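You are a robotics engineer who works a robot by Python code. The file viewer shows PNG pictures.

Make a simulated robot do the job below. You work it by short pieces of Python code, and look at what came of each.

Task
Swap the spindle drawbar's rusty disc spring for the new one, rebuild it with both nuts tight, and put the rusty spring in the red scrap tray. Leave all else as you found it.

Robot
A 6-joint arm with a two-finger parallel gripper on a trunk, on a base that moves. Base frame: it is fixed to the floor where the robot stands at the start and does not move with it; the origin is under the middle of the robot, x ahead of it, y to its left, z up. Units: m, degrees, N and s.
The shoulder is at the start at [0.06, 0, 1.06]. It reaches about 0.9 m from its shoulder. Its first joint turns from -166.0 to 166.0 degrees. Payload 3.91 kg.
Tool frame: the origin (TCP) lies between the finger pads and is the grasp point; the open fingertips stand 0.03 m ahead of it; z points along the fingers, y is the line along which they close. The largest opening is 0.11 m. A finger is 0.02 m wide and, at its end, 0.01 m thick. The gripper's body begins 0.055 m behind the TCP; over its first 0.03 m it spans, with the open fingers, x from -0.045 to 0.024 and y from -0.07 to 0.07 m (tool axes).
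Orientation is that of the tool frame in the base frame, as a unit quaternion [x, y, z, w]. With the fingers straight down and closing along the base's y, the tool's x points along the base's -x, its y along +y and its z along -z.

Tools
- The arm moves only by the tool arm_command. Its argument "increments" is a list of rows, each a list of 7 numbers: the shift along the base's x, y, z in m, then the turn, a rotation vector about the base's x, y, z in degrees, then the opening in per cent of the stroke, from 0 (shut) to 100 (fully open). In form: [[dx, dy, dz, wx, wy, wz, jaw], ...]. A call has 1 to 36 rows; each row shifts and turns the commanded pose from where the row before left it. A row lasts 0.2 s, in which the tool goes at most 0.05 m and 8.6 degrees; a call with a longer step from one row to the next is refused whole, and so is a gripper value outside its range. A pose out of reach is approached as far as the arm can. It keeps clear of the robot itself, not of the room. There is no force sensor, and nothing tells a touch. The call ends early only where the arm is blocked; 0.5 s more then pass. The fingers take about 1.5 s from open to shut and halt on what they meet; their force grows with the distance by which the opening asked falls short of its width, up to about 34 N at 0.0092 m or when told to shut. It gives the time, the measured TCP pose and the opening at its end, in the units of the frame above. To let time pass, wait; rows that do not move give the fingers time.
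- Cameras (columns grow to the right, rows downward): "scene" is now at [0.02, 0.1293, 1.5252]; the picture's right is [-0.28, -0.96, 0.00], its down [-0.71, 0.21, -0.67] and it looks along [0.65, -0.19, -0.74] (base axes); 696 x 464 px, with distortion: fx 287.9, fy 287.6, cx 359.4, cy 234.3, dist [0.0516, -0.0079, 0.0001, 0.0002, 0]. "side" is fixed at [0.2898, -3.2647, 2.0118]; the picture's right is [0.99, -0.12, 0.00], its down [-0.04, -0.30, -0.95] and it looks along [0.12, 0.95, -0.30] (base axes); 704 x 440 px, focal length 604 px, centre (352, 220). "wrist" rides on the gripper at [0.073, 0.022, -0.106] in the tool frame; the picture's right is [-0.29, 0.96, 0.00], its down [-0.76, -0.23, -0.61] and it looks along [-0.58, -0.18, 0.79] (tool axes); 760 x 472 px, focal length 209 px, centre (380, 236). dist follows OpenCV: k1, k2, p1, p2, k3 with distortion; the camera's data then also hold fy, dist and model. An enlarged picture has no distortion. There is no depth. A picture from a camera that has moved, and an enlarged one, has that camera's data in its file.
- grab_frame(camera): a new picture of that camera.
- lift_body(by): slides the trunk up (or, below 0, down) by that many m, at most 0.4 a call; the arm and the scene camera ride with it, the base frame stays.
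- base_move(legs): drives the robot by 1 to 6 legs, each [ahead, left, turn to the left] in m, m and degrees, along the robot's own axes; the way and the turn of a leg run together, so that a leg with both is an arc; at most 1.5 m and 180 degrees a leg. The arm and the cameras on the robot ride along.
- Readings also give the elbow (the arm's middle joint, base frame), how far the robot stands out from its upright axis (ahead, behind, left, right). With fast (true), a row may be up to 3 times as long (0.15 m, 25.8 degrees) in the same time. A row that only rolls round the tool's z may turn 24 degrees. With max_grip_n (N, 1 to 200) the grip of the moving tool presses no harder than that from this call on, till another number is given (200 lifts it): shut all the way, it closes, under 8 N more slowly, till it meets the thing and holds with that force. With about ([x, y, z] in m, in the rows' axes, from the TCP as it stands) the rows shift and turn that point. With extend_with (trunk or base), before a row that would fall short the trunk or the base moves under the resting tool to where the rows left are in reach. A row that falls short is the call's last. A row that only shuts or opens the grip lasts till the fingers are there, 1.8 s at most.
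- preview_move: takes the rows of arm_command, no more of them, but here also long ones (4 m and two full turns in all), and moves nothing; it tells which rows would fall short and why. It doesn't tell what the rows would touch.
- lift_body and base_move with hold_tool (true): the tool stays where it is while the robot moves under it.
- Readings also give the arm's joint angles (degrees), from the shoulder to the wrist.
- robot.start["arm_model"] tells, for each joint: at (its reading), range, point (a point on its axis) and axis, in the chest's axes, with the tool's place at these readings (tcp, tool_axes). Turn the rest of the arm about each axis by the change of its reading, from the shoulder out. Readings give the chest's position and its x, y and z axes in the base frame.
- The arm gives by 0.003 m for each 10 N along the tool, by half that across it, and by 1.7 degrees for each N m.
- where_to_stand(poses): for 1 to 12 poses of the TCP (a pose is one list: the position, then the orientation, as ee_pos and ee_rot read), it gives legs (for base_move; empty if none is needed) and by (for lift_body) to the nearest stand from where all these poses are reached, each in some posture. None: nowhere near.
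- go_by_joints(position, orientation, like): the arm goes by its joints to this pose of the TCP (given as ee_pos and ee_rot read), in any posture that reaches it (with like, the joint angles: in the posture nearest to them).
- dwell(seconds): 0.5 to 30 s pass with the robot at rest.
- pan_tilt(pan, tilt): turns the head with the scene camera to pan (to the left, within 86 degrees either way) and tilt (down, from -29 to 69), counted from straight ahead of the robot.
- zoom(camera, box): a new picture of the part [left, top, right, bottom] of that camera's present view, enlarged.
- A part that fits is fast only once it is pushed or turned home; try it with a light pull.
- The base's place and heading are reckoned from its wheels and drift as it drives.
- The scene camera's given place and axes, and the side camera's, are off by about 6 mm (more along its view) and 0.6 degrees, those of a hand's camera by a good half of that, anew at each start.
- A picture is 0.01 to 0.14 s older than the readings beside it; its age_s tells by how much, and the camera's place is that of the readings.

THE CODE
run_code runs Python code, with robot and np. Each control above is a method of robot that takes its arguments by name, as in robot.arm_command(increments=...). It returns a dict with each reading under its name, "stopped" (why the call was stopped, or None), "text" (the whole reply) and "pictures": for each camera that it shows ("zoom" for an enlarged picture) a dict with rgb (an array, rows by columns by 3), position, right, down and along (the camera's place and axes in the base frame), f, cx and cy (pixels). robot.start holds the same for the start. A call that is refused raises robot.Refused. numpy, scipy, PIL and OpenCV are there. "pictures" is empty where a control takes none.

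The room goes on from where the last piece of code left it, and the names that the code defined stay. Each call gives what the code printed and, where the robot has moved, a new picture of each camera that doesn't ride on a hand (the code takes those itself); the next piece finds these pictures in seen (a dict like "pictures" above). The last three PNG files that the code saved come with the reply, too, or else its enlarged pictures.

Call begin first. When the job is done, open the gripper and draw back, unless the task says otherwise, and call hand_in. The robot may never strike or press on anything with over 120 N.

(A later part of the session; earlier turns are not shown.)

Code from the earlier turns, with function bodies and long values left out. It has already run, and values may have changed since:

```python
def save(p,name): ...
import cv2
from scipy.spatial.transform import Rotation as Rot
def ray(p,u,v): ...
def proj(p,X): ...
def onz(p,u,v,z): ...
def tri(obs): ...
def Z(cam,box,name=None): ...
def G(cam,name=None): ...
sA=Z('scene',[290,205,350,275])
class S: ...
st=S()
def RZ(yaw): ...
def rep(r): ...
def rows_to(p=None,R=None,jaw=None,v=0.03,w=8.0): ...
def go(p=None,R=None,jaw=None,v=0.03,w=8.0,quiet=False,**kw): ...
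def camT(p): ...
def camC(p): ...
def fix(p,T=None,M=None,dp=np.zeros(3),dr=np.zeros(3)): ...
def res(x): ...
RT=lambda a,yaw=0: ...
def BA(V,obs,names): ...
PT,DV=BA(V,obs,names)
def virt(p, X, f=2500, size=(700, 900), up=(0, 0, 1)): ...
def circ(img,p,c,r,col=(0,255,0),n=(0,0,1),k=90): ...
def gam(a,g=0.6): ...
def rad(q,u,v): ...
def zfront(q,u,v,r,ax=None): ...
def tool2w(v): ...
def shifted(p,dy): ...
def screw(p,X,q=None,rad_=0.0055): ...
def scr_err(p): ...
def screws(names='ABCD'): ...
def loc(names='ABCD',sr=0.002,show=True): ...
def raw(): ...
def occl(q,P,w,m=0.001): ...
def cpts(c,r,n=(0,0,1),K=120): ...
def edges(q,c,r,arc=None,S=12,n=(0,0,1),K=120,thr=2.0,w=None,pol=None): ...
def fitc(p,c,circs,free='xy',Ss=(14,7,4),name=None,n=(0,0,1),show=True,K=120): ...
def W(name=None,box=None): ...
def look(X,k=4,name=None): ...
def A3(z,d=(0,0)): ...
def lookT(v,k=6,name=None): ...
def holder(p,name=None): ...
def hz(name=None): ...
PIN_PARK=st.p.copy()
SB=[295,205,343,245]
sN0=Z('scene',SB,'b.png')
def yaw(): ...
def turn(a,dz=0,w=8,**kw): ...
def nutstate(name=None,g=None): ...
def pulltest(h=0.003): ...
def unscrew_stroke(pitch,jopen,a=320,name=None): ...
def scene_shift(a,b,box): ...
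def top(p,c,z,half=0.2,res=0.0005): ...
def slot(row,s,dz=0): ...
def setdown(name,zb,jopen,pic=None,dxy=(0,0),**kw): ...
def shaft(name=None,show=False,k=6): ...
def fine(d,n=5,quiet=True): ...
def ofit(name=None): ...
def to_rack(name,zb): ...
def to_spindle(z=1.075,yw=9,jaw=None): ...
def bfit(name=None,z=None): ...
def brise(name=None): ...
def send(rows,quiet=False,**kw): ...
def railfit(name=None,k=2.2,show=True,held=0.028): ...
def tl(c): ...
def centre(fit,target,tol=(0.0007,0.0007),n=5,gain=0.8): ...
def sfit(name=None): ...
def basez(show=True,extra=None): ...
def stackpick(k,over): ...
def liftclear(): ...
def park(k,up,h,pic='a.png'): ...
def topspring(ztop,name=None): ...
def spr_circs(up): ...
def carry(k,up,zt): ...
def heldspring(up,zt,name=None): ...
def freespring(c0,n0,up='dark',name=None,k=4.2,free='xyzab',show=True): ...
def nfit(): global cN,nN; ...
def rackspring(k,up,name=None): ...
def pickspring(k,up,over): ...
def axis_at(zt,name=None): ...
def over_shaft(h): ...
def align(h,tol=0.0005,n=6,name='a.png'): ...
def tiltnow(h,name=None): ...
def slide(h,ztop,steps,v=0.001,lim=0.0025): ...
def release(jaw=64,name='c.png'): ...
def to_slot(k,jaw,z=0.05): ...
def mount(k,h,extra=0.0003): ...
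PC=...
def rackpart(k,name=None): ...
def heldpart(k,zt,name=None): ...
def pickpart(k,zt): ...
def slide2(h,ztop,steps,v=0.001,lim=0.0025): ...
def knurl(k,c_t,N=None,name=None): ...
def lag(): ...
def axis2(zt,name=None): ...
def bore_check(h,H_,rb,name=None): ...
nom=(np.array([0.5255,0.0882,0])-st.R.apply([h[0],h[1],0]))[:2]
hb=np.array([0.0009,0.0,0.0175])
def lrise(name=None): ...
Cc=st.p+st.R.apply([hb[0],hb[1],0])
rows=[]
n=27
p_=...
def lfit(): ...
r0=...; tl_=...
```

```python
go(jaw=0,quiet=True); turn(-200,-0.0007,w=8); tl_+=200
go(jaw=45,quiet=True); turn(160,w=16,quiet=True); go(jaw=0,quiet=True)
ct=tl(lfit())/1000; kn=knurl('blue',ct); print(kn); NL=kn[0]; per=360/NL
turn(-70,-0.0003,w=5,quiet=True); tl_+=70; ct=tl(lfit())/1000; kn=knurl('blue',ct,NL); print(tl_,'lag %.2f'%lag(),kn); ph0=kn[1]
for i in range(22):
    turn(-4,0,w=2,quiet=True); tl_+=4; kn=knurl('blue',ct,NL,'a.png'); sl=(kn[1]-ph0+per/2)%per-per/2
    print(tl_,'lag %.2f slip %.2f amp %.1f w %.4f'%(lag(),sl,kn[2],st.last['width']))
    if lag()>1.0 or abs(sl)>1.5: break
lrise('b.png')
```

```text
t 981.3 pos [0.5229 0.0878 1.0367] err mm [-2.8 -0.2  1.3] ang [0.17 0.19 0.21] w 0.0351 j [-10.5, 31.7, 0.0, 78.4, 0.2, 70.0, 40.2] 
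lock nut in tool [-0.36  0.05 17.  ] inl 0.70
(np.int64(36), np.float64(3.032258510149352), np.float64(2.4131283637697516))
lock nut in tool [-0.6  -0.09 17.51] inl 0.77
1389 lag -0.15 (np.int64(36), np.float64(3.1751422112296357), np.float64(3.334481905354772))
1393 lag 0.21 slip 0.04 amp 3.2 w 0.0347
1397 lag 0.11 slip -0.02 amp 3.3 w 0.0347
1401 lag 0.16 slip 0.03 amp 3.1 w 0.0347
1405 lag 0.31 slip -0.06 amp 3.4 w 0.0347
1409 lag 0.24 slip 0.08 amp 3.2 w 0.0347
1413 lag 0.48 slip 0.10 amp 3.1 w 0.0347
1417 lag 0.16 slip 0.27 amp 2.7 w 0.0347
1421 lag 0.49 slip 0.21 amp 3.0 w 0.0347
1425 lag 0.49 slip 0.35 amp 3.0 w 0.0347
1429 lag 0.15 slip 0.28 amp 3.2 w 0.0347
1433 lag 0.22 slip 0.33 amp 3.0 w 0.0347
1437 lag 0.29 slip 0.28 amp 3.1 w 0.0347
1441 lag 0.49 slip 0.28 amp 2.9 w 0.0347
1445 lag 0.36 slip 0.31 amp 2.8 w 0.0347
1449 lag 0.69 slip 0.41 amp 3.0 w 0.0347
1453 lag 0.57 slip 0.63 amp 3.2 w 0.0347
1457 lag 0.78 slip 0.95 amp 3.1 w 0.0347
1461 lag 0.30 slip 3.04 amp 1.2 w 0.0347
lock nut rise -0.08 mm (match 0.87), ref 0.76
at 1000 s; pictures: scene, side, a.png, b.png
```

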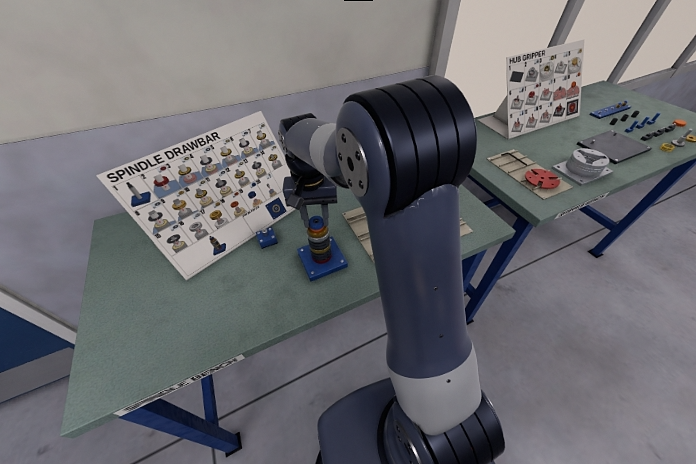

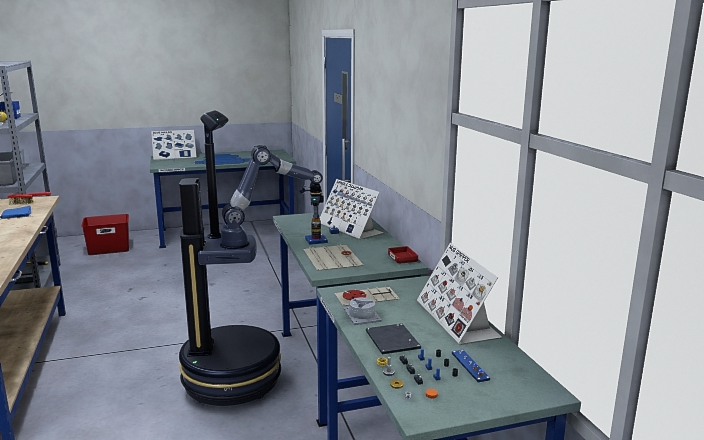

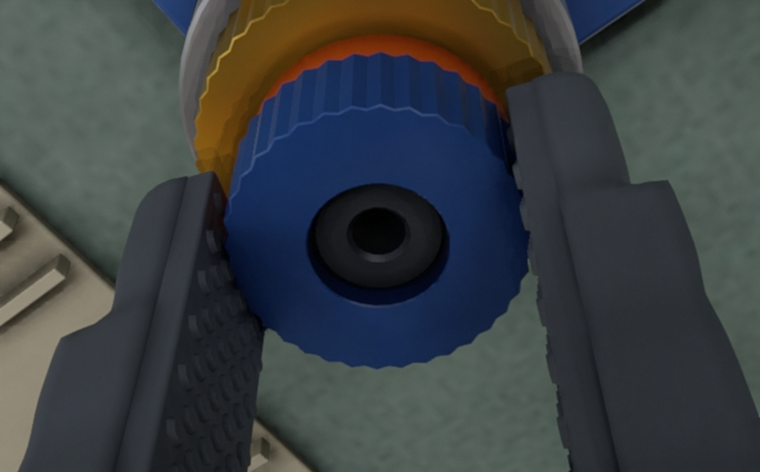

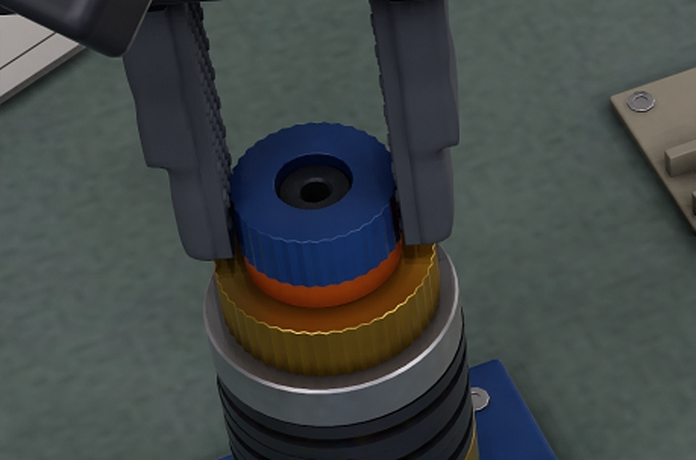

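```python
go(jaw=45,quiet=True); turn(22,w=8,quiet=True); go(jaw=0,quiet=True)
s0=Z('scene',SB); ct=tl(lfit())/1000; ph0=knurl('blue',ct,NL)[1]
for i in range(7):
    turn(-2,0,w=1,quiet=True); p=lookT([0,0,0.022],6); c=fitc(p,tool2w(ct),PC['blue'][0],'xy',show=False); kn=knurl('blue',tl(c)/1000,NL); sl=(kn[1]-ph0+1)%per-1
    s=Z('scene',SB); a=np.array(scene_shift(s0,s,(285,232,345,280))[:2]); b=np.array(scene_shift(s0,s,(270,145,360,215))[:2])
    print(2*(i+1),'lag %.2f slip %.2f amp %.1f'%(lag(),sl,kn[2]),'knurl moved px',np.round(a-b,2))
go(jaw=45); go(A3(1.075),RZ(9),v=0.008); lrise(); s=Z('scene',SB); save(np.vstack([gam(sN0['rgb']),gam(s['rgb'])]),'a.png')
```

```text
lock nut in tool [-0.37 -0.06 17.54] inl 0.82
2 lag 0.61 slip 0.06 amp 3.1 knurl moved px [-1.48  0.04]
4 lag 0.89 slip 0.08 amp 3.0 knurl moved px [-3.64  0.11]
6 lag 0.59 slip 0.41 amp 2.9 knurl moved px [-6.1   0.14]
8 lag 0.64 slip 0.61 amp 2.9 knurl moved px [ 3.64 -0.31]
10 lag 0.69 slip 0.97 amp 2.9 knurl moved px [ 1.97 -0.14]
12 lag 0.97 slip 1.01 amp 2.9 knurl moved px [-0.   -0.05]
14 lag 1.03 slip 1.19 amp 2.9 knurl moved px [-2.12  0.  ]
t 1008.8 pos [0.5247 0.0853 1.0354] err mm [-1.  -2.7  0.3] ang [-0.11  0.23 -0.24] w 0.0491 j [-10.5, 31.8, 0.0, 78.1, 0.0, 70.2, 14.7] 
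t 1010.3 pos [0.5269 0.0869 1.0757] err mm [ 1.1 -0.9  0.7] ang [ 0.22  0.13 -0.17] w 0.0491 j [-10.4, 29.7, 0.0, 74.2, 0.3, 76.2, 1.5] 
lock nut rise -0.11 mm (match 0.98), ref -0.10
at 1010 s; pictures: scene, side, a.png
```

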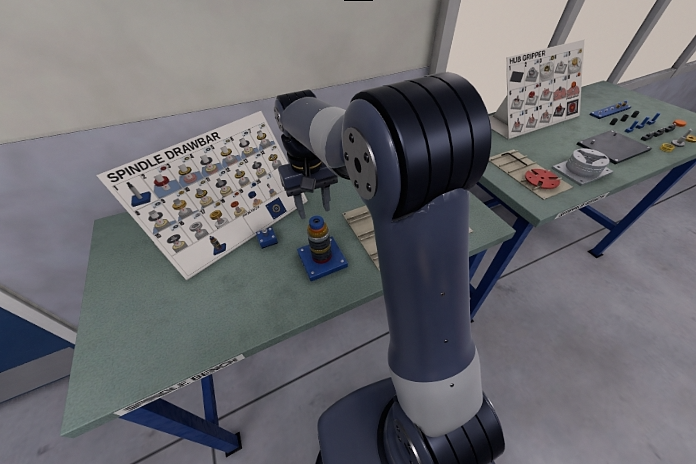

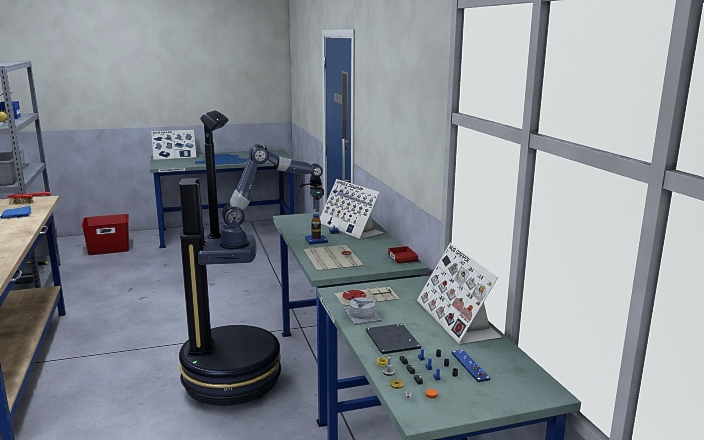

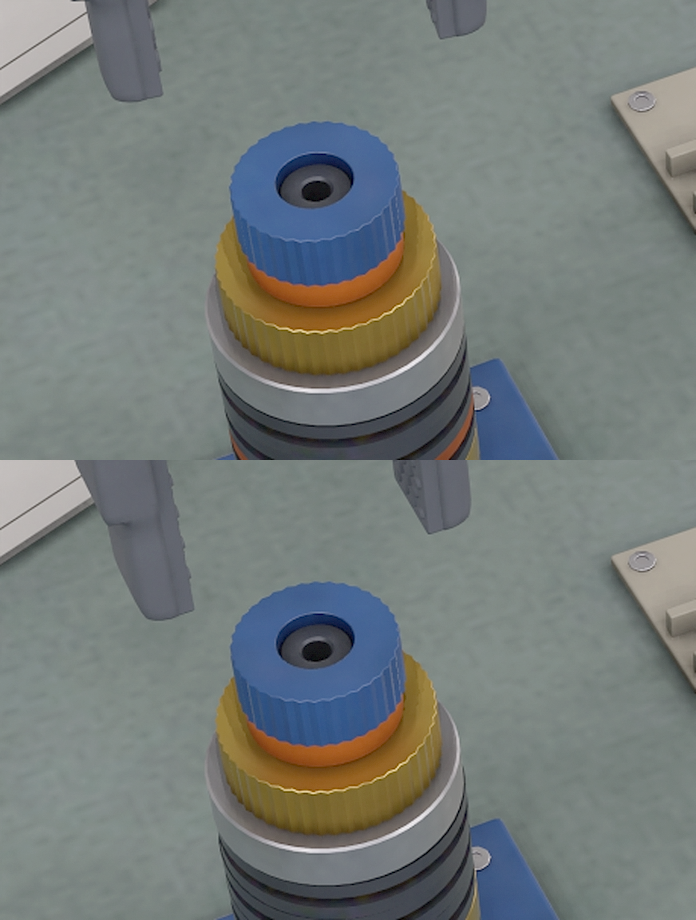

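```python
AX=np.array([0.5257,0.0880])
go(A3(1.0345),RZ(8),v=0.005,quiet=True); lfit()
for rep_ in range(2):
    go(jaw=0,quiet=True); ct=tl(lfit())/1000; ph=knurl('blue',ct,NL)[1]; s0=Z('scene',SB); tot_=0; sls=0
    for i in range(10):
        turn(-2,0,w=1,quiet=True); p=lookT([0,0,0.022],6); c=fitc(p,tool2w(ct),PC['blue'][0],'xy',show=False); kn=knurl('blue',tl(c)/1000,NL); ds=(kn[1]-ph+3)%per-3; ph=kn[1]; sls+=ds
        s=Z('scene',SB); a=np.array(scene_shift(s0,s,(285,232,345,280))[:2]); b=np.array(scene_shift(s0,s,(270,145,360,215))[:2]); s0=s
        print(2*(i+1),'lag %.2f slip %.2f nut turned %.1f'%(lag(),sls,2*(i+1)-sls-lag()),'knurl step px',np.round(a-b,2))
        if sls>5: break
    turned=2*(i+1)-sls-lag()
    go(jaw=45,quiet=True); go(R=RZ(8-3*(rep_+1)),quiet=True)
    if turned<2: break
lrise()
```

```text
lock nut in tool [ 0.13 -0.44 17.8 ] inl 0.80
lock nut in tool [-0.09 -0.04 17.72] inl 0.83
2 lag 0.65 slip 0.65 nut turned 0.7 knurl step px [-0.72  0.09]
4 lag 0.36 slip 2.59 nut turned 1.0 knurl step px [-0.69 -0.02]
6 lag 0.41 slip 3.92 nut turned 1.7 knurl step px [-0.66  0.07]
8 lag 0.57 slip 5.31 nut turned 2.1 knurl step px [-0.56 -0.04]
lock nut in tool [ 0.53 -0.08 17.32] inl 0.81
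2 lag 0.67 slip 0.80 nut turned 0.5 knurl step px [-0.73  0.09]
4 lag 0.72 slip 2.29 nut turned 1.0 knurl step px [-0.6   0.04]
6 lag 0.66 slip 3.90 nut turned 1.4 knurl step px [-0.64 -0.03]
8 lag 0.71 slip 5.24 nut turned 2.1 knurl step px [-0.61  0.01]
lock nut rise -0.14 mm (match 0.89), ref -0.07
at 1022 s; pictures: scene, side, 1770_zoom.png, 1771_zoom.png, 1774_zoom.png
```

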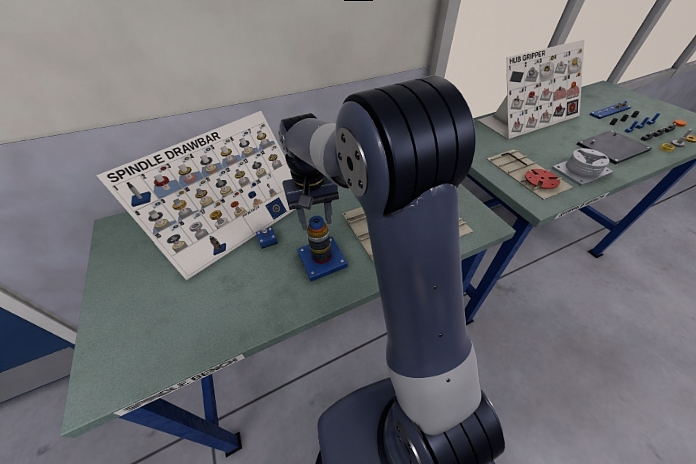

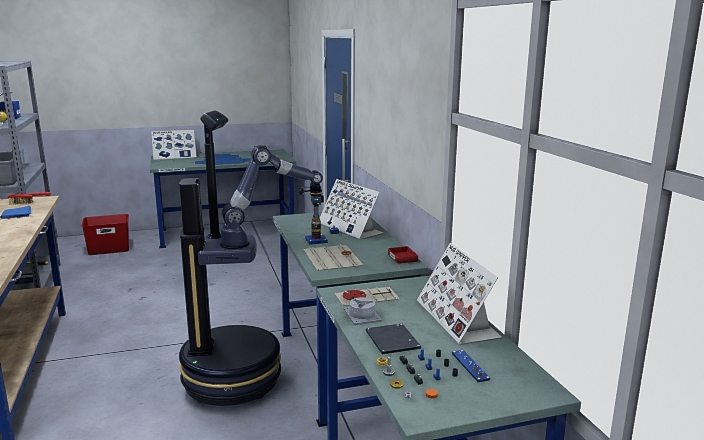

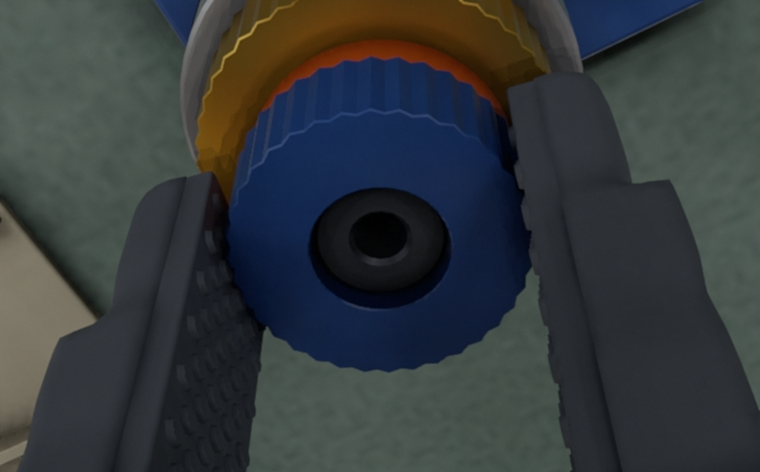

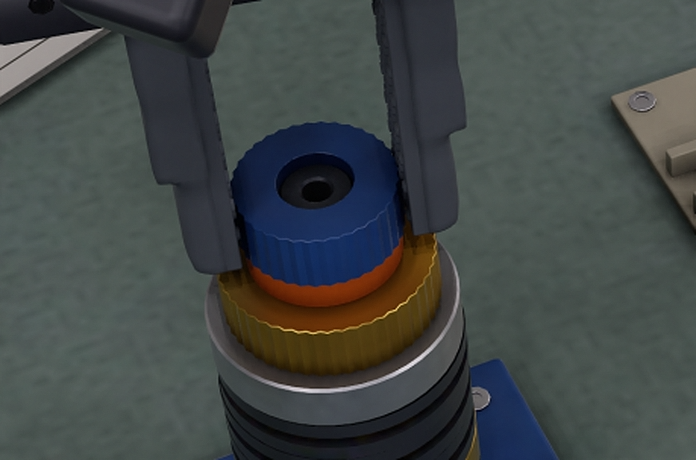

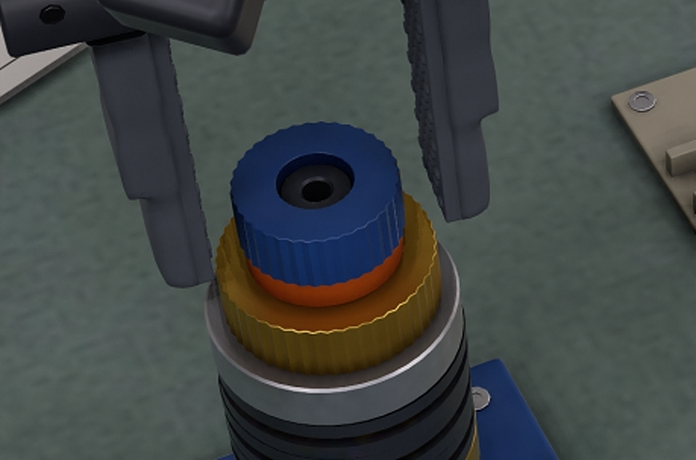

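```python
go(A3(1.09),v=0.01,quiet=True); go([0.60,0.19,1.09],RZ(31),jaw=28,quiet=True); go([PIN_PARK[0],PIN_PARK[1],0.97],v=0.02,quiet=True); go([PIN_PARK[0],PIN_PARK[1],0.935],v=0.007)
def pinfit(name=None):
    z=hz(); p=lookT([0,0,0.02],6)
    return fitc(p,[0.6435,0.228,z-0.0004+0.0175],[(0,0.0078,(100,180)),(0,0.0078,(0,60))],'xy',name=name,show=False,Ss=(16,7,4))
c=pinfit('a.png'); print(c,tl(c))
go([c[0],c[1],c[2]+0.016],v=0.003,quiet=True)
c=centre(lambda:pinfit('a.png'),[0,0,0.0153],(0.0005,0.001),n=6,gain=0.5)
go(jaw=0); go(st.p+[0,0,0.024],v=0.002); s=Z('scene',[245,205,295,255],'b.png')
p=lookT([0,0,0.035],6); ct=fitc(p,tool2w([0,0,0.0153]),[(0,0.0078,(120,180)),(0,0.0078,(0,60))],'xy')
cb=fitc(p,tool2w([0,0,0.0153+0.0344]),[(0,0.00305,(0,80))],'xy',Ss=(8,5,3),name='c.png')
```

```text
t 1028.6 pos [0.6433 0.2268 0.9352] err mm [-0.5 -0.9  0.2] ang [ 0.05  0.25 -0.15] w 0.0309 j [-21.2, 62.1, 0.0, 42.8, 0.1, 75.2, -9.8] 
holder z seen 0.8870
[0.6436 0.2279 0.9041] [ 0.04  0.3  30.87]
Traceback (most recent call last):
  File "code88", line 8, in <lambda>
    c=centre(lambda:pinfit('a.png'),[0,0,0.0153],(0.0005,0.001),n=6,gain=0.5)
                    ~~~~~~^^^^^^^^^
  File "code88", line 4, in pinfit
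    z=hz(); p=lookT([0,0,0.02],6)
  File "code25", line 5, in hz
    z=brentq(lambda z: np.linalg.norm(onz(fix(p),*cs[0],z)-onz(fix(p),*cs[1],z))-0.034,0.86,0.9); print('holder z seen %.4f'%z); return z
  File "code25", line 5, in <lambda>
    z=brentq(lambda z: np.linalg.norm(onz(fix(p),*cs[0],z)-onz(fix(p),*cs[1],z))-0.034,0.86,0.9); print('holder z seen %.4f'%z); return z
                                                           ~~~^^^^^^^^^^^^^^^^^
TypeError: Value after * must be an iterable, not NoneType
at 1030 s; pictures: scene, side, a.png
```

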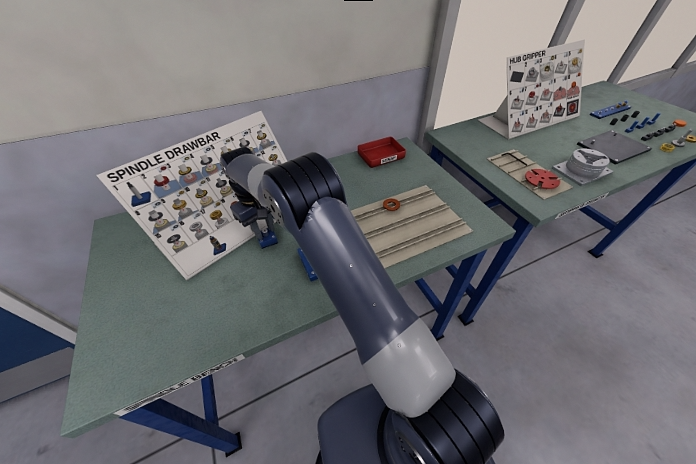

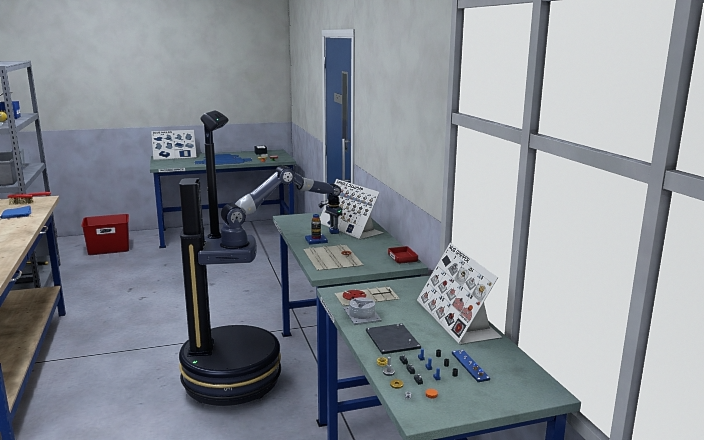

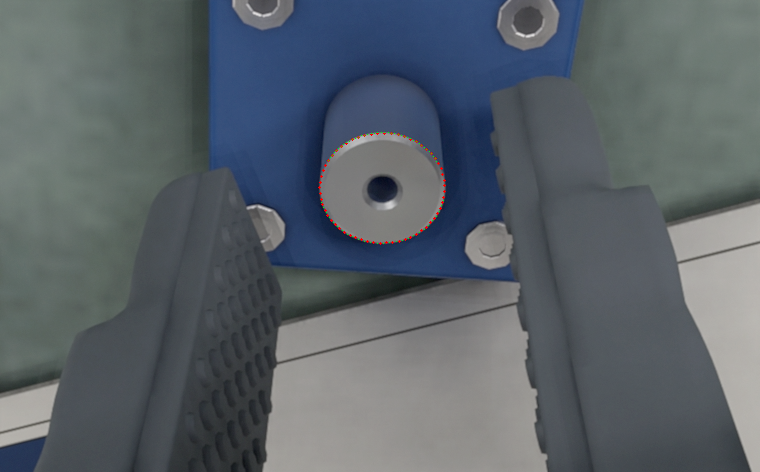

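```python
def pinfit(name=None):
    p=lookT([0,0,0.02],6)
    return fitc(p,[0.6435,0.228,0.9037],[(0,0.0078,(100,180)),(0,0.0078,(0,60))],'xy',name=name,show=False,Ss=(16,7,4))
c=centre(lambda:pinfit('a.png'),[0,0,0.0158],(0.0006,0.001),n=5,gain=0.5)
go(jaw=0); z=hz(); go(st.p+[0,0,0.024],v=0.002); s=Z('scene',[245,205,295,255],'b.png')
p=lookT([0,0,0.035],6); ct=fitc(p,tool2w([0,0,0.0158]),[(0,0.0078,(120,180)),(0,0.0078,(0,60))],'xy')
cb=fitc(p,tool2w([0,0,0.0158+0.0344]),[(0,0.00305,(0,80))],'xy',Ss=(8,5,3),name='c.png')
```

```text
at [ 0.39  0.39 16.4 ] inl 0.99
t 1030.7 pos [0.6425 0.2277 0.9225] err mm [-1.1 -0.2  2.4] ang [ 0.02  0.36 -0.15] w 0.0147 j [-21.2, 63.1, 0.0, 43.4, 0.1, 73.7, -9.7] 
holder z seen 0.8861
t 1033.5 pos [0.6436 0.2267 0.9448] err mm [ 0.  -1.2  0.7] ang [ 0.05  0.25 -0.15] w 0.0147 j [-21.1, 61.5, 0.0, 42.1, 0.1, 76.6, -9.8] 
fit [0.643  0.228  0.9283]  n  pts [24, 26] inl 0.62 tool mm [ 0.48  0.44 15.8 ]
fit [0.6433 0.2281 0.8939]  n  pts [53] inl 1.00 tool mm [ 0.15  0.33 50.2 ]
at 1033 s; pictures: scene, side, a.png, b.png, c.png
```

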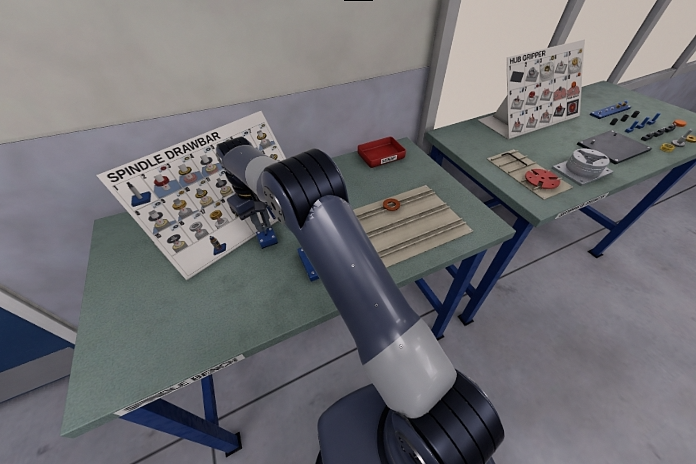

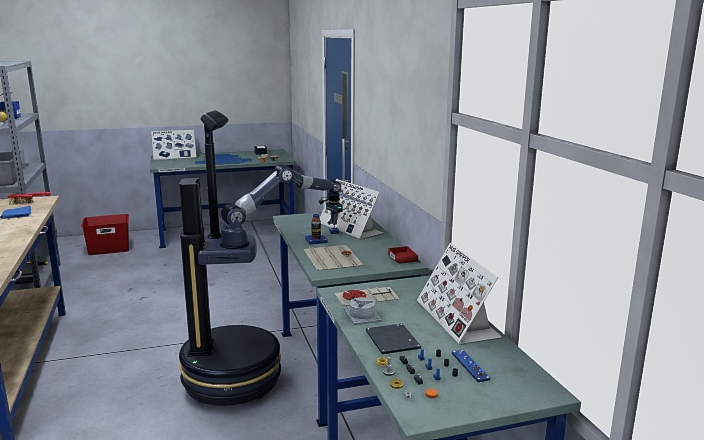

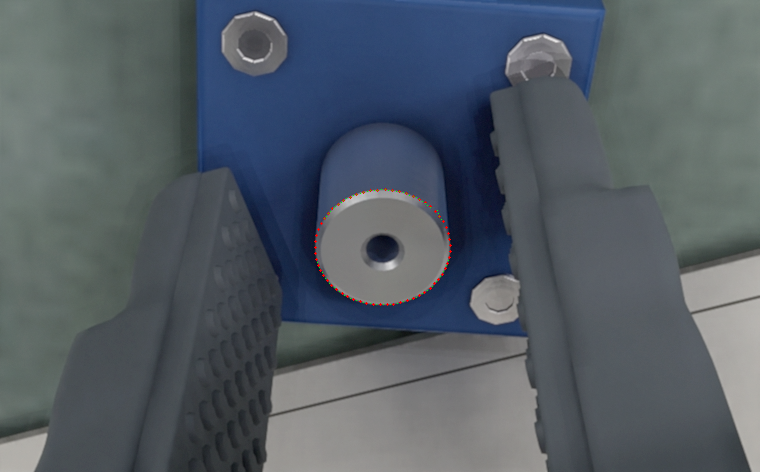

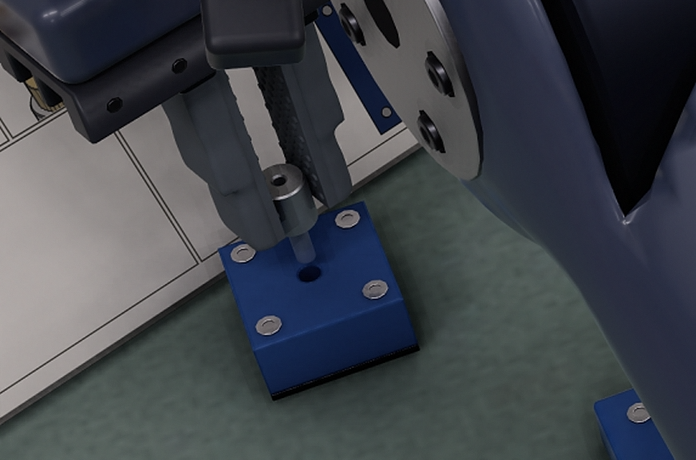

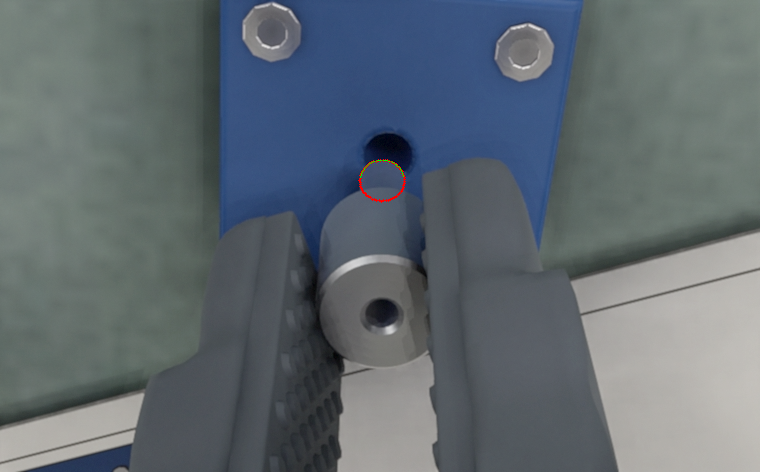

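```python
hp=np.array([0.0000,0.00025,0.0506])
go([st.p[0],st.p[1],1.0],v=0.015,quiet=True); go([0.61,0.20,1.10],quiet=True); go(A3(1.10),RZ(9),quiet=True)
nom=(np.array([0.5255,0.0881,0])-st.R.apply([hp[0],hp[1],0]))[:2]
go([nom[0],nom[1],1.075],v=0.005,quiet=True)
def axis3(name=None):
    d=basez(show=False); axis_at.dz=d[2]
    p=lookT([0,0,0.045],6); c0=np.r_[PT['S'][:2],1.018]-d[:3]
    c=fitc(p,c0,[(0,0.00825,(0,100)),(0,0.01785,(0,80))],'xy',name=name,show=False,Ss=(10,6,4))
    return np.array([c[0],c[1],st.p[2]-hp[2]])
centre(axis3,hp,(0.0008,1),n=3,gain=0.6)
go([st.p[0],st.p[1],1.0660],v=0.0015,quiet=True)
centre(lambda:axis3('a.png'),hp,(0.0003,1),n=8,gain=0.5); print(st.p,nom,axis_at.dz, 'gap %.1f'%((st.p[2]+axis_at.dz-hp[2]-1.0146)*1000))
save(gam(lookT([0,0,0.045],6)['rgb'],0.45),'b.png'); s=Z('scene',[302,205,332,230]); save(gam(s['rgb'],0.5),'c.png')
```

```text
at [-0.23 -0.21 50.6 ] inl 0.75
  at [-0.71 -0.11 50.6 ] inl 0.71
  at [-0.66 -0.06 50.6 ] inl 0.68
  at [-0.59 -0.03 50.6 ] inl 0.69
  at [-0.58 -0.04 50.6 ] inl 0.66
  at [-0.58 -0.05 50.6 ] inl 0.68
  at [-0.54 -0.04 50.6 ] inl 0.66
  at [-0.2   0.07 50.6 ] inl 0.68
[0.5275 0.0873 1.066 ] [0.5255 0.0879] 0.001401940343502263 gap 2.2
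at 1046 s; pictures: scene, side, a.png, b.png, c.png
```

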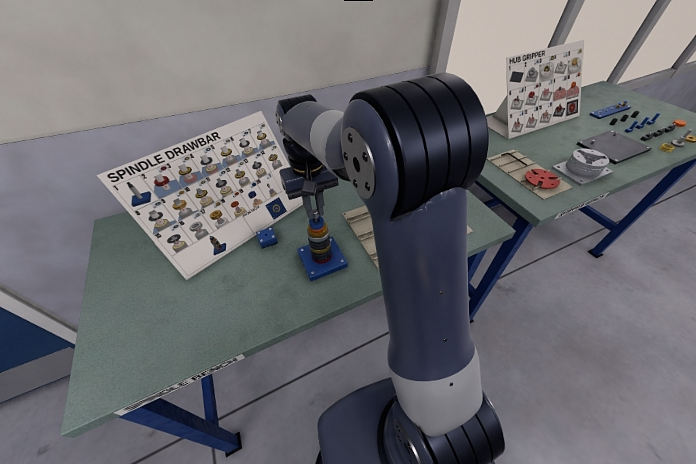

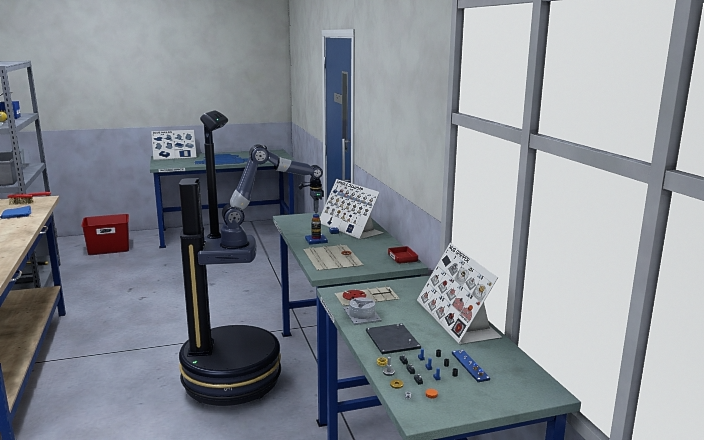

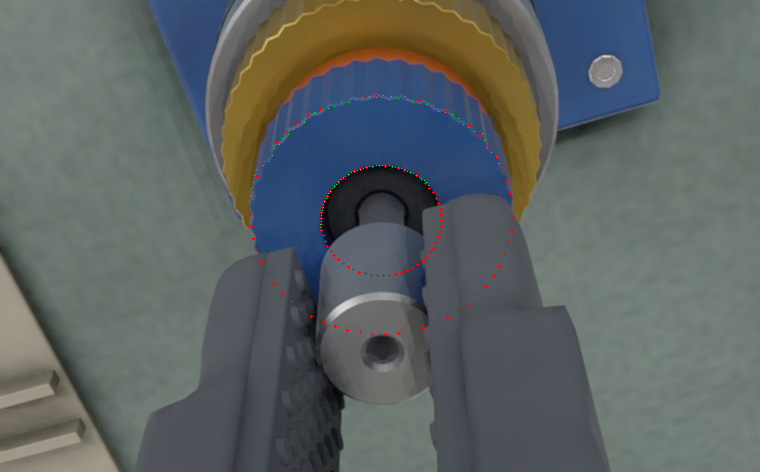

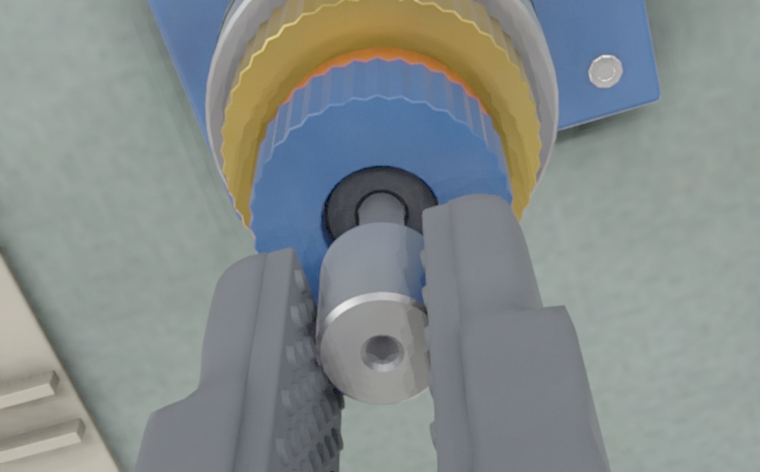

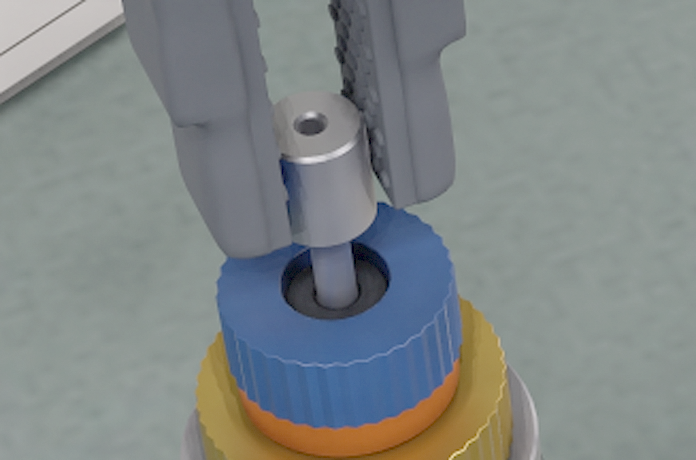

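```python
go([0.5258,0.0878,st.p[2]],v=0.0005,quiet=True); print(tl(axis3()))
SP2=[295,200,343,240]
def pinh(name=None):
    d=basez(show=False); print('cmd %.4f  head top %.4f  true-cmd'%(st.p[2],st.p[2]+d[2]-0.0162),np.round(d[:3]*1000,1)); return d
for i in range(5):
    go(st.p-[0,0,0.002],v=0.0007,quiet=True); d=pinh()
    if d[2]>0.003: break
s=Z('scene',[302,205,332,230]); save(gam(s['rgb'],0.5),'c.png'); save(gam(lookT([0,0,0.035],6)['rgb'],0.6),'b.png')
```

```text
[-0.3   0.02 50.6 ]
cmd 1.0640  head top 1.0494  true-cmd [-1.1 -0.3  1.6]
cmd 1.0620  head top 1.0476  true-cmd [-1.1 -0.3  1.8]
cmd 1.0600  head top 1.0460  true-cmd [-1.1 -0.3  2.2]
cmd 1.0580  head top 1.0451  true-cmd [-1.  -0.6  3.3]
at 1050 s; pictures: scene, side, c.png, b.png
```

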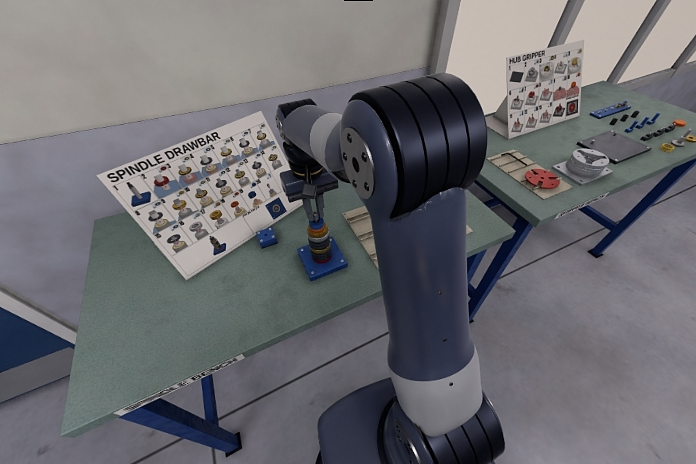

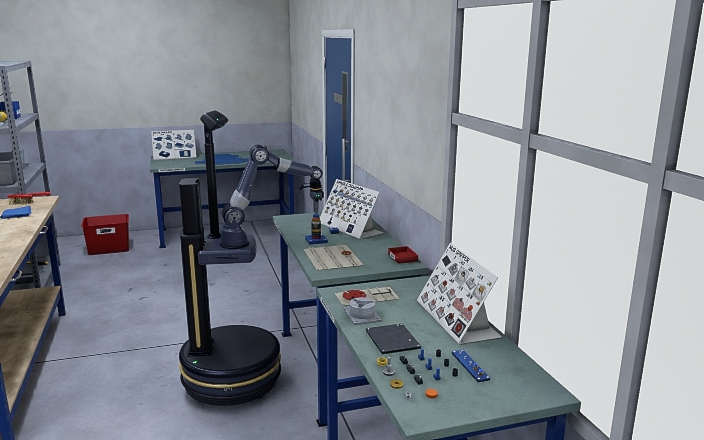

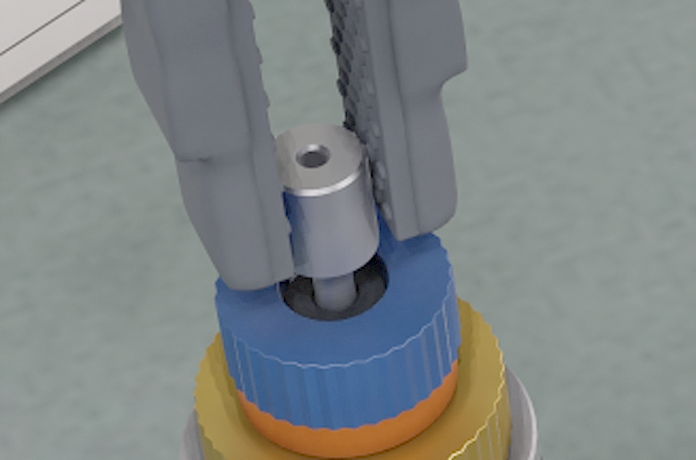

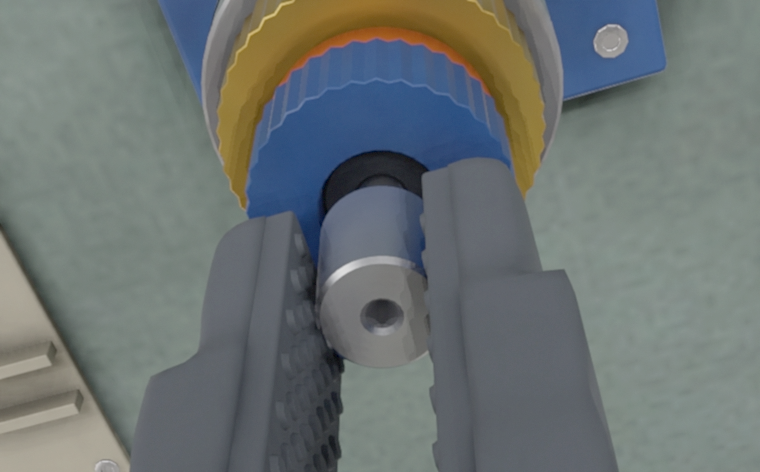

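```python
def pin_vs_start(name=None):
    s=Z('scene',[290,205,350,275],name); a=scene_shift(sA,s,(305,56,327,76)); b=scene_shift(sA,s,(290,170,360,235))
    m=cv2.matchTemplate(s['rgb'][20:100,290:345],np.ascontiguousarray(sA['rgb'][56:76,305:327]),cv2.TM_CCOEFF_NORMED); _,v,_,(x,y)=cv2.minMaxLoc(m)
    dy=y+20-56+0.5*(m[y-1,x]-m[y+1,x])/(m[y-1,x]-2*m[y,x]+m[y+1,x]); r=-(dy-b[1])/1.97
    print('   stud above its start height %.2f mm (match %.2f)'%(r,v)); return r
go([0.5253,0.0876,st.p[2]],v=0.0005,quiet=True); pin_vs_start()
last=None
for i in range(10):
    go(st.p-[0,0,0.0015],v=0.0007,quiet=True); d=pinh(); r=pin_vs_start('a.png')
    if d[2]>0.008 or (r<0.4 and last is not None and last-r<0.15): break
    last=r
save(gam(lookT([0,0,0.035],6)['rgb'],0.6),'b.png')
```

```text
stud above its start height 6.02 mm (match 0.86)
cmd 1.0565  head top 1.0439  true-cmd [-0.4 -0.1  3.6]
   stud above its start height 5.21 mm (match 0.82)
cmd 1.0550  head top 1.0435  true-cmd [-0.3 -0.1  4.7]
   stud above its start height 4.97 mm (match 0.87)
cmd 1.0535  head top 1.0430  true-cmd [-0.3 -0.2  5.7]
   stud above its start height 4.33 mm (match 0.88)
cmd 1.0520  head top 1.0406  true-cmd [-0.  -0.3  4.8]
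   stud above its start height 1.93 mm (match 0.82)
cmd 1.0505  head top 1.0386  true-cmd [-0.2 -0.3  4.3]
   stud above its start height -0.21 mm (match 0.85)
cmd 1.0490  head top 1.0372  true-cmd [-0.1 -0.4  4.4]
   stud above its start height -1.75 mm (match 0.84)
cmd 1.0475  head top 1.0354  true-cmd [-0.4  0.   4.1]
   stud above its start height -3.35 mm (match 0.78)
cmd 1.0460  head top 1.0350  true-cmd [-0.4 -0.1  5.2]
   stud above its start height -3.75 mm (match 0.82)
cmd 1.0445  head top 1.0350  true-cmd [ 0.1 -0.3  6.7]
   stud above its start height -3.85 mm (match 0.79)
at 1058 s; pictures: scene, side, a.png, b.png
```

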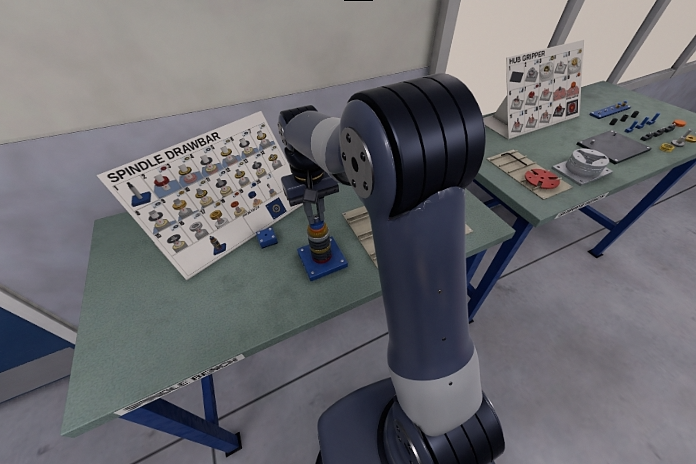

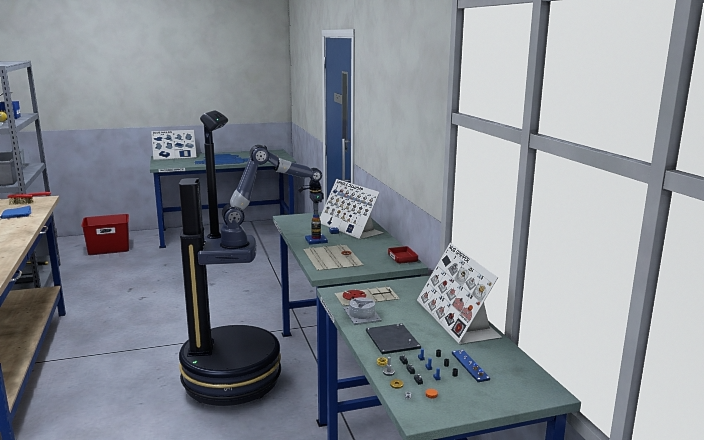

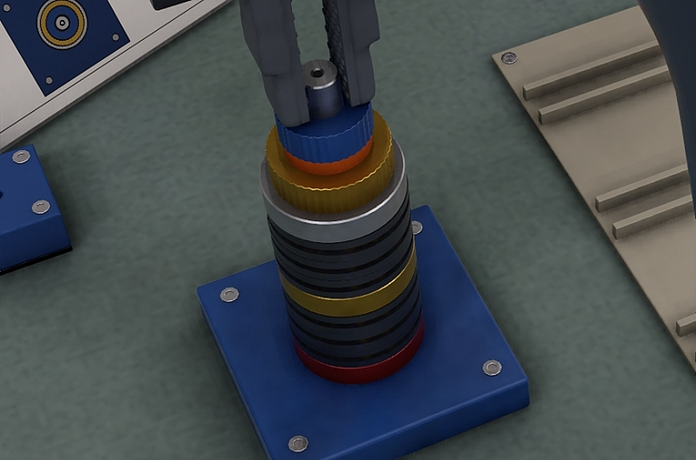

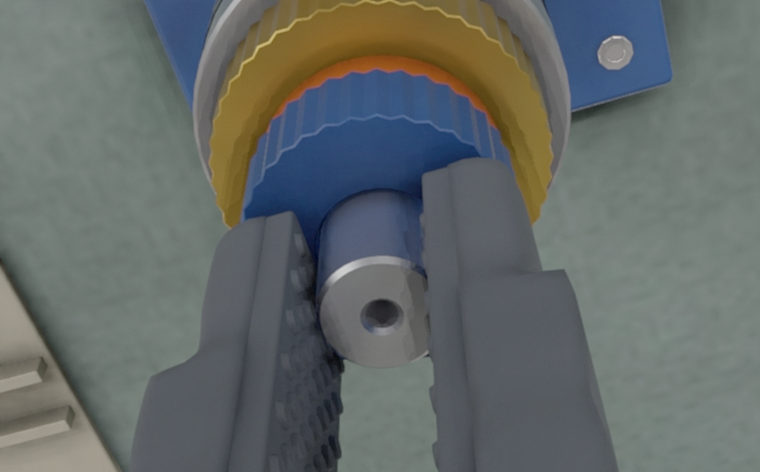

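```python
fine([0,0,0.005],4); go(jaw=28); go(A3(1.10),v=0.008,quiet=True); pin_vs_start('a.png')
go([0.55,0.25,1.10],RZ(31),jaw=100,quiet=True); go([0.56,0.29,1.02],quiet=True)
save(G('wrist'),'b.png')
```

```text
t 1059.9 pos [0.5231 0.0865 1.0507] err mm [-2.2 -1.1  1.2] ang [ 0.12 -0.11  0.06] w 0.0307 j [-10.5, 30.5, 0.0, 77.4, 0.1, 71.8, 1.4] 
   stud above its start height -4.04 mm (match 0.97)
at 1064 s; pictures: scene, side, a.png, b.png
```

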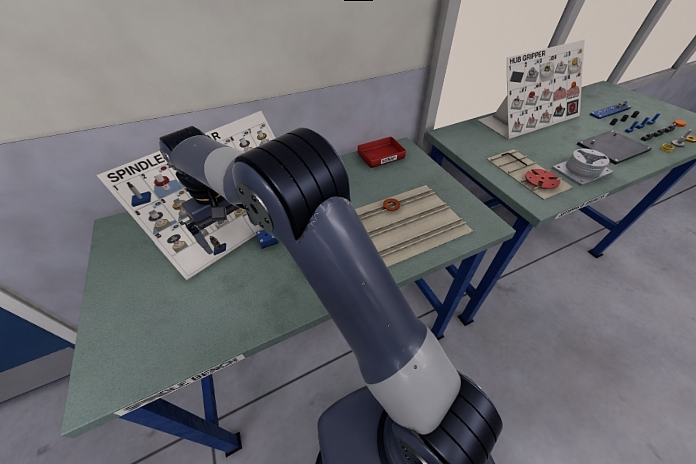

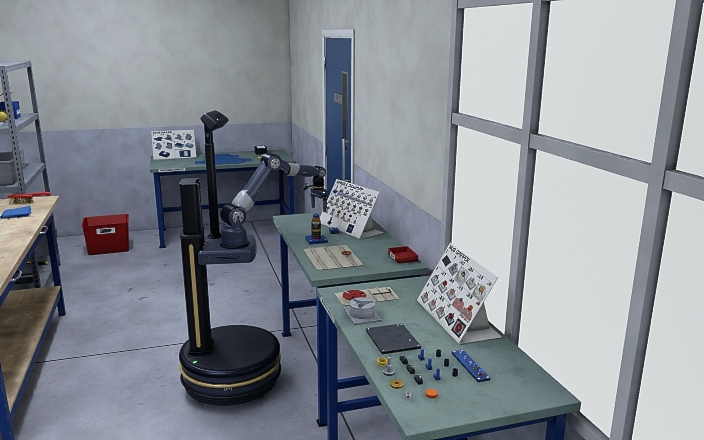

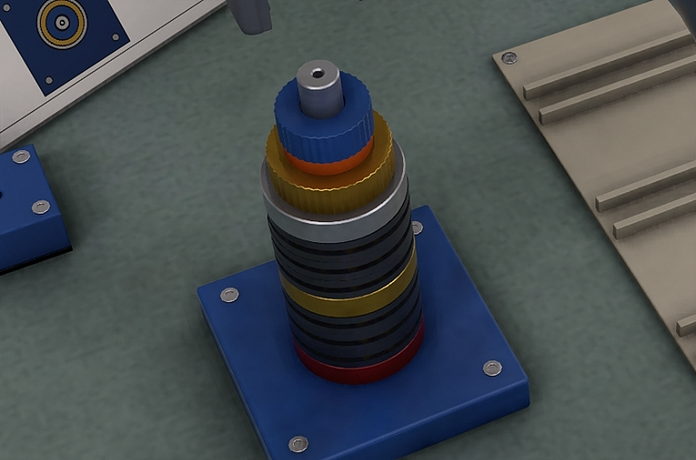

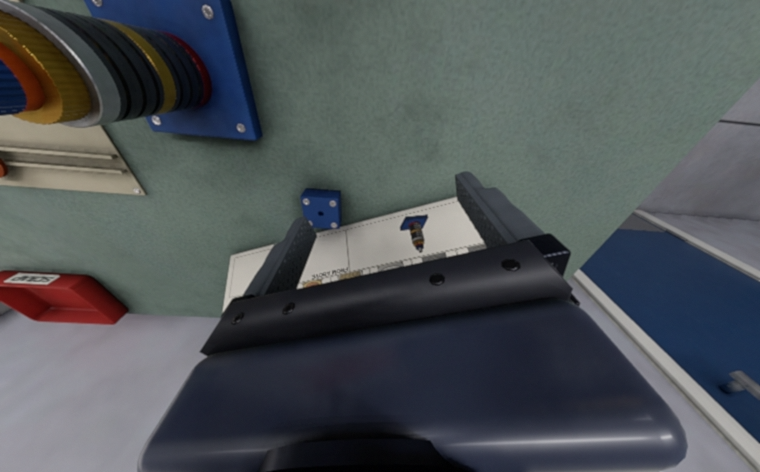

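```python
p=W(None,[417-63,235-39,417+63,235+39]); q=fix(p)
b1=np.array([0.564,0.449,0.862]); ex=np.array([0.788,0.081,0.862])-b1; ex/=np.linalg.norm(ex); nh=np.array([-ex[1],ex[0],0]); ez=np.cos(np.radians(23))*np.array([0,0,1])+np.sin(np.radians(23))*nh; npl=np.cross(ex,ez)
def onplane(q,u,v):
    o,d=ray(q,u,v); return o+d*((b1-o)@npl)/(d@npl)
def flat(p,c,half=(0.04,0.045),res=0.0001):
    q=fix(p); uu,vv=np.meshgrid(np.arange(-half[0],half[0],res),np.arange(-half[1],half[1],res)); P=c+uu[...,None]*ex-vv[...,None]*ez; m=proj(q,P).astype(np.float32)
    return cv2.remap(np.ascontiguousarray(p['rgb']),m[...,0],m[...,1],cv2.INTER_CUBIC)
cP=onplane(q,380,236); print(cP); save(flat(p,cP),'a.png'); save(p,'b.png')
```

```text
[0.6372 0.362  0.9027]
at 1064 s; pictures: a.png, b.png
```

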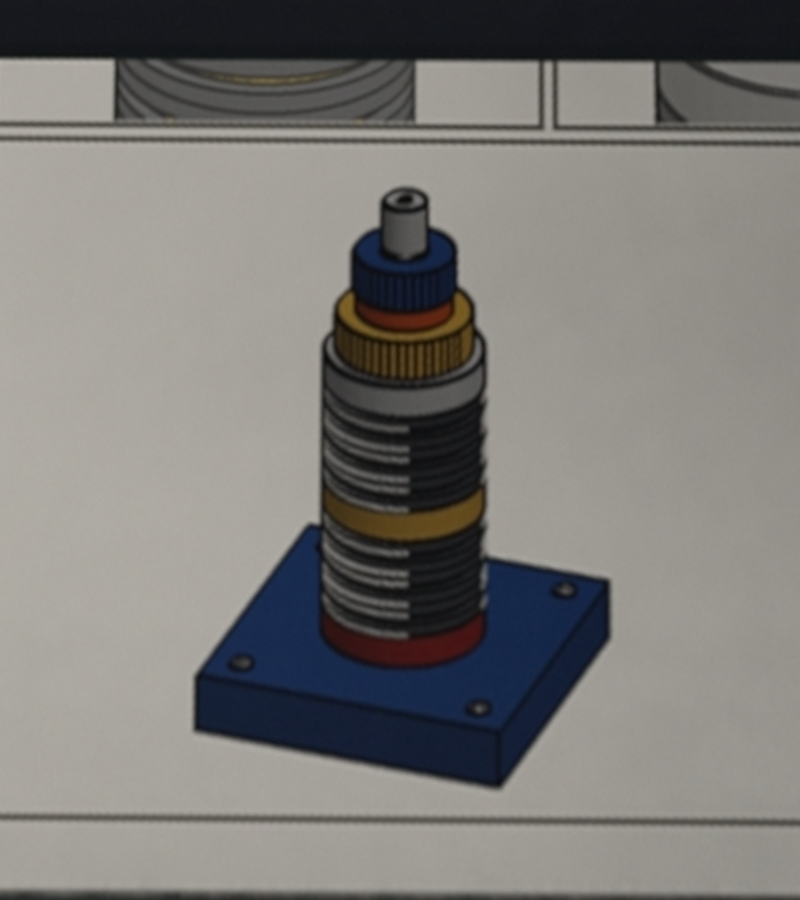

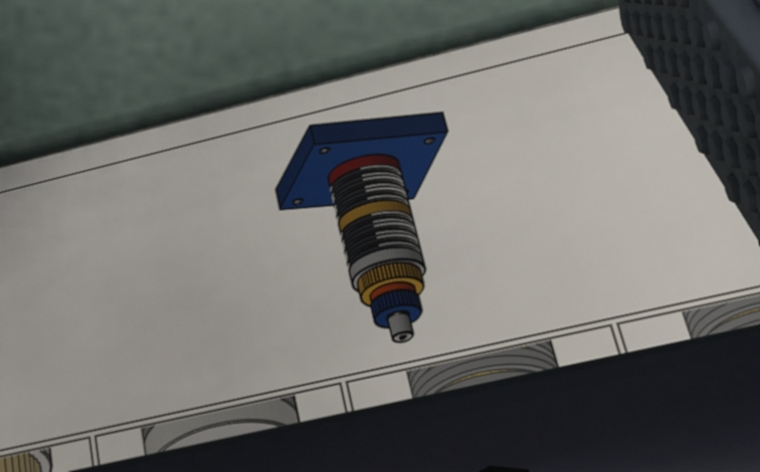

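```python
go([0.55,0.25,1.10],jaw=28,quiet=True); go(A3(1.10),RZ(9),quiet=True); go(A3(1.065),v=0.01,quiet=True); go(A3(1.0500),v=0.003)
def pinfit2():
    d=basez(show=False); p=lookT([0,0,0.02],6)
    return fitc(p,np.r_[PT['S'][:2],1.0340]-d[:3],[(0,0.0078,(100,180)),(0,0.0078,(0,60))],'xy',name='b.png',show=False,Ss=(16,7,4))
centre(pinfit2,[0,0,0.017],(0.0006,0.0012),n=5,gain=0.5)
go(jaw=0); r=pin_vs_start()
for i in range(14):
    go(st.p+[0,0,0.001],v=0.0005,quiet=True); r=pin_vs_start('a.png')
    if r>0.8: break
print(st.p)
```

```text
t 1069.7 pos [0.5232 0.0866 1.0511] err mm [-2.5 -1.4  1.1] ang [ 0.11  0.12 -0.17] w 0.0304 j [-10.5, 30.9, 0.0, 76.8, 0.2, 72.4, 1.7] 
  at [ 0.27 -0.38 16.58] inl 0.71
t 1070.5 pos [0.5236 0.0863 1.0516] err mm [-2.1 -1.7  1.6] ang [ 0.11  0.12 -0.17] w 0.0147 j [-10.5, 31.0, 0.0, 76.7, 0.1, 72.5, 1.7] 
   stud above its start height -4.01 mm (match 0.88)
   stud above its start height -4.02 mm (match 0.87)
   stud above its start height -4.01 mm (match 0.87)
   stud above its start height -3.97 mm (match 0.88)
   stud above its start height -2.92 mm (match 0.82)
   stud above its start height -2.38 mm (match 0.88)
   stud above its start height -1.07 mm (match 0.86)
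   stud above its start height -0.04 mm (match 0.86)
   stud above its start height 0.55 mm (match 0.85)
   stud above its start height 1.74 mm (match 0.86)
[0.5257 0.088  1.059 ]
at 1076 s; pictures: scene, side, b.png, a.png
```

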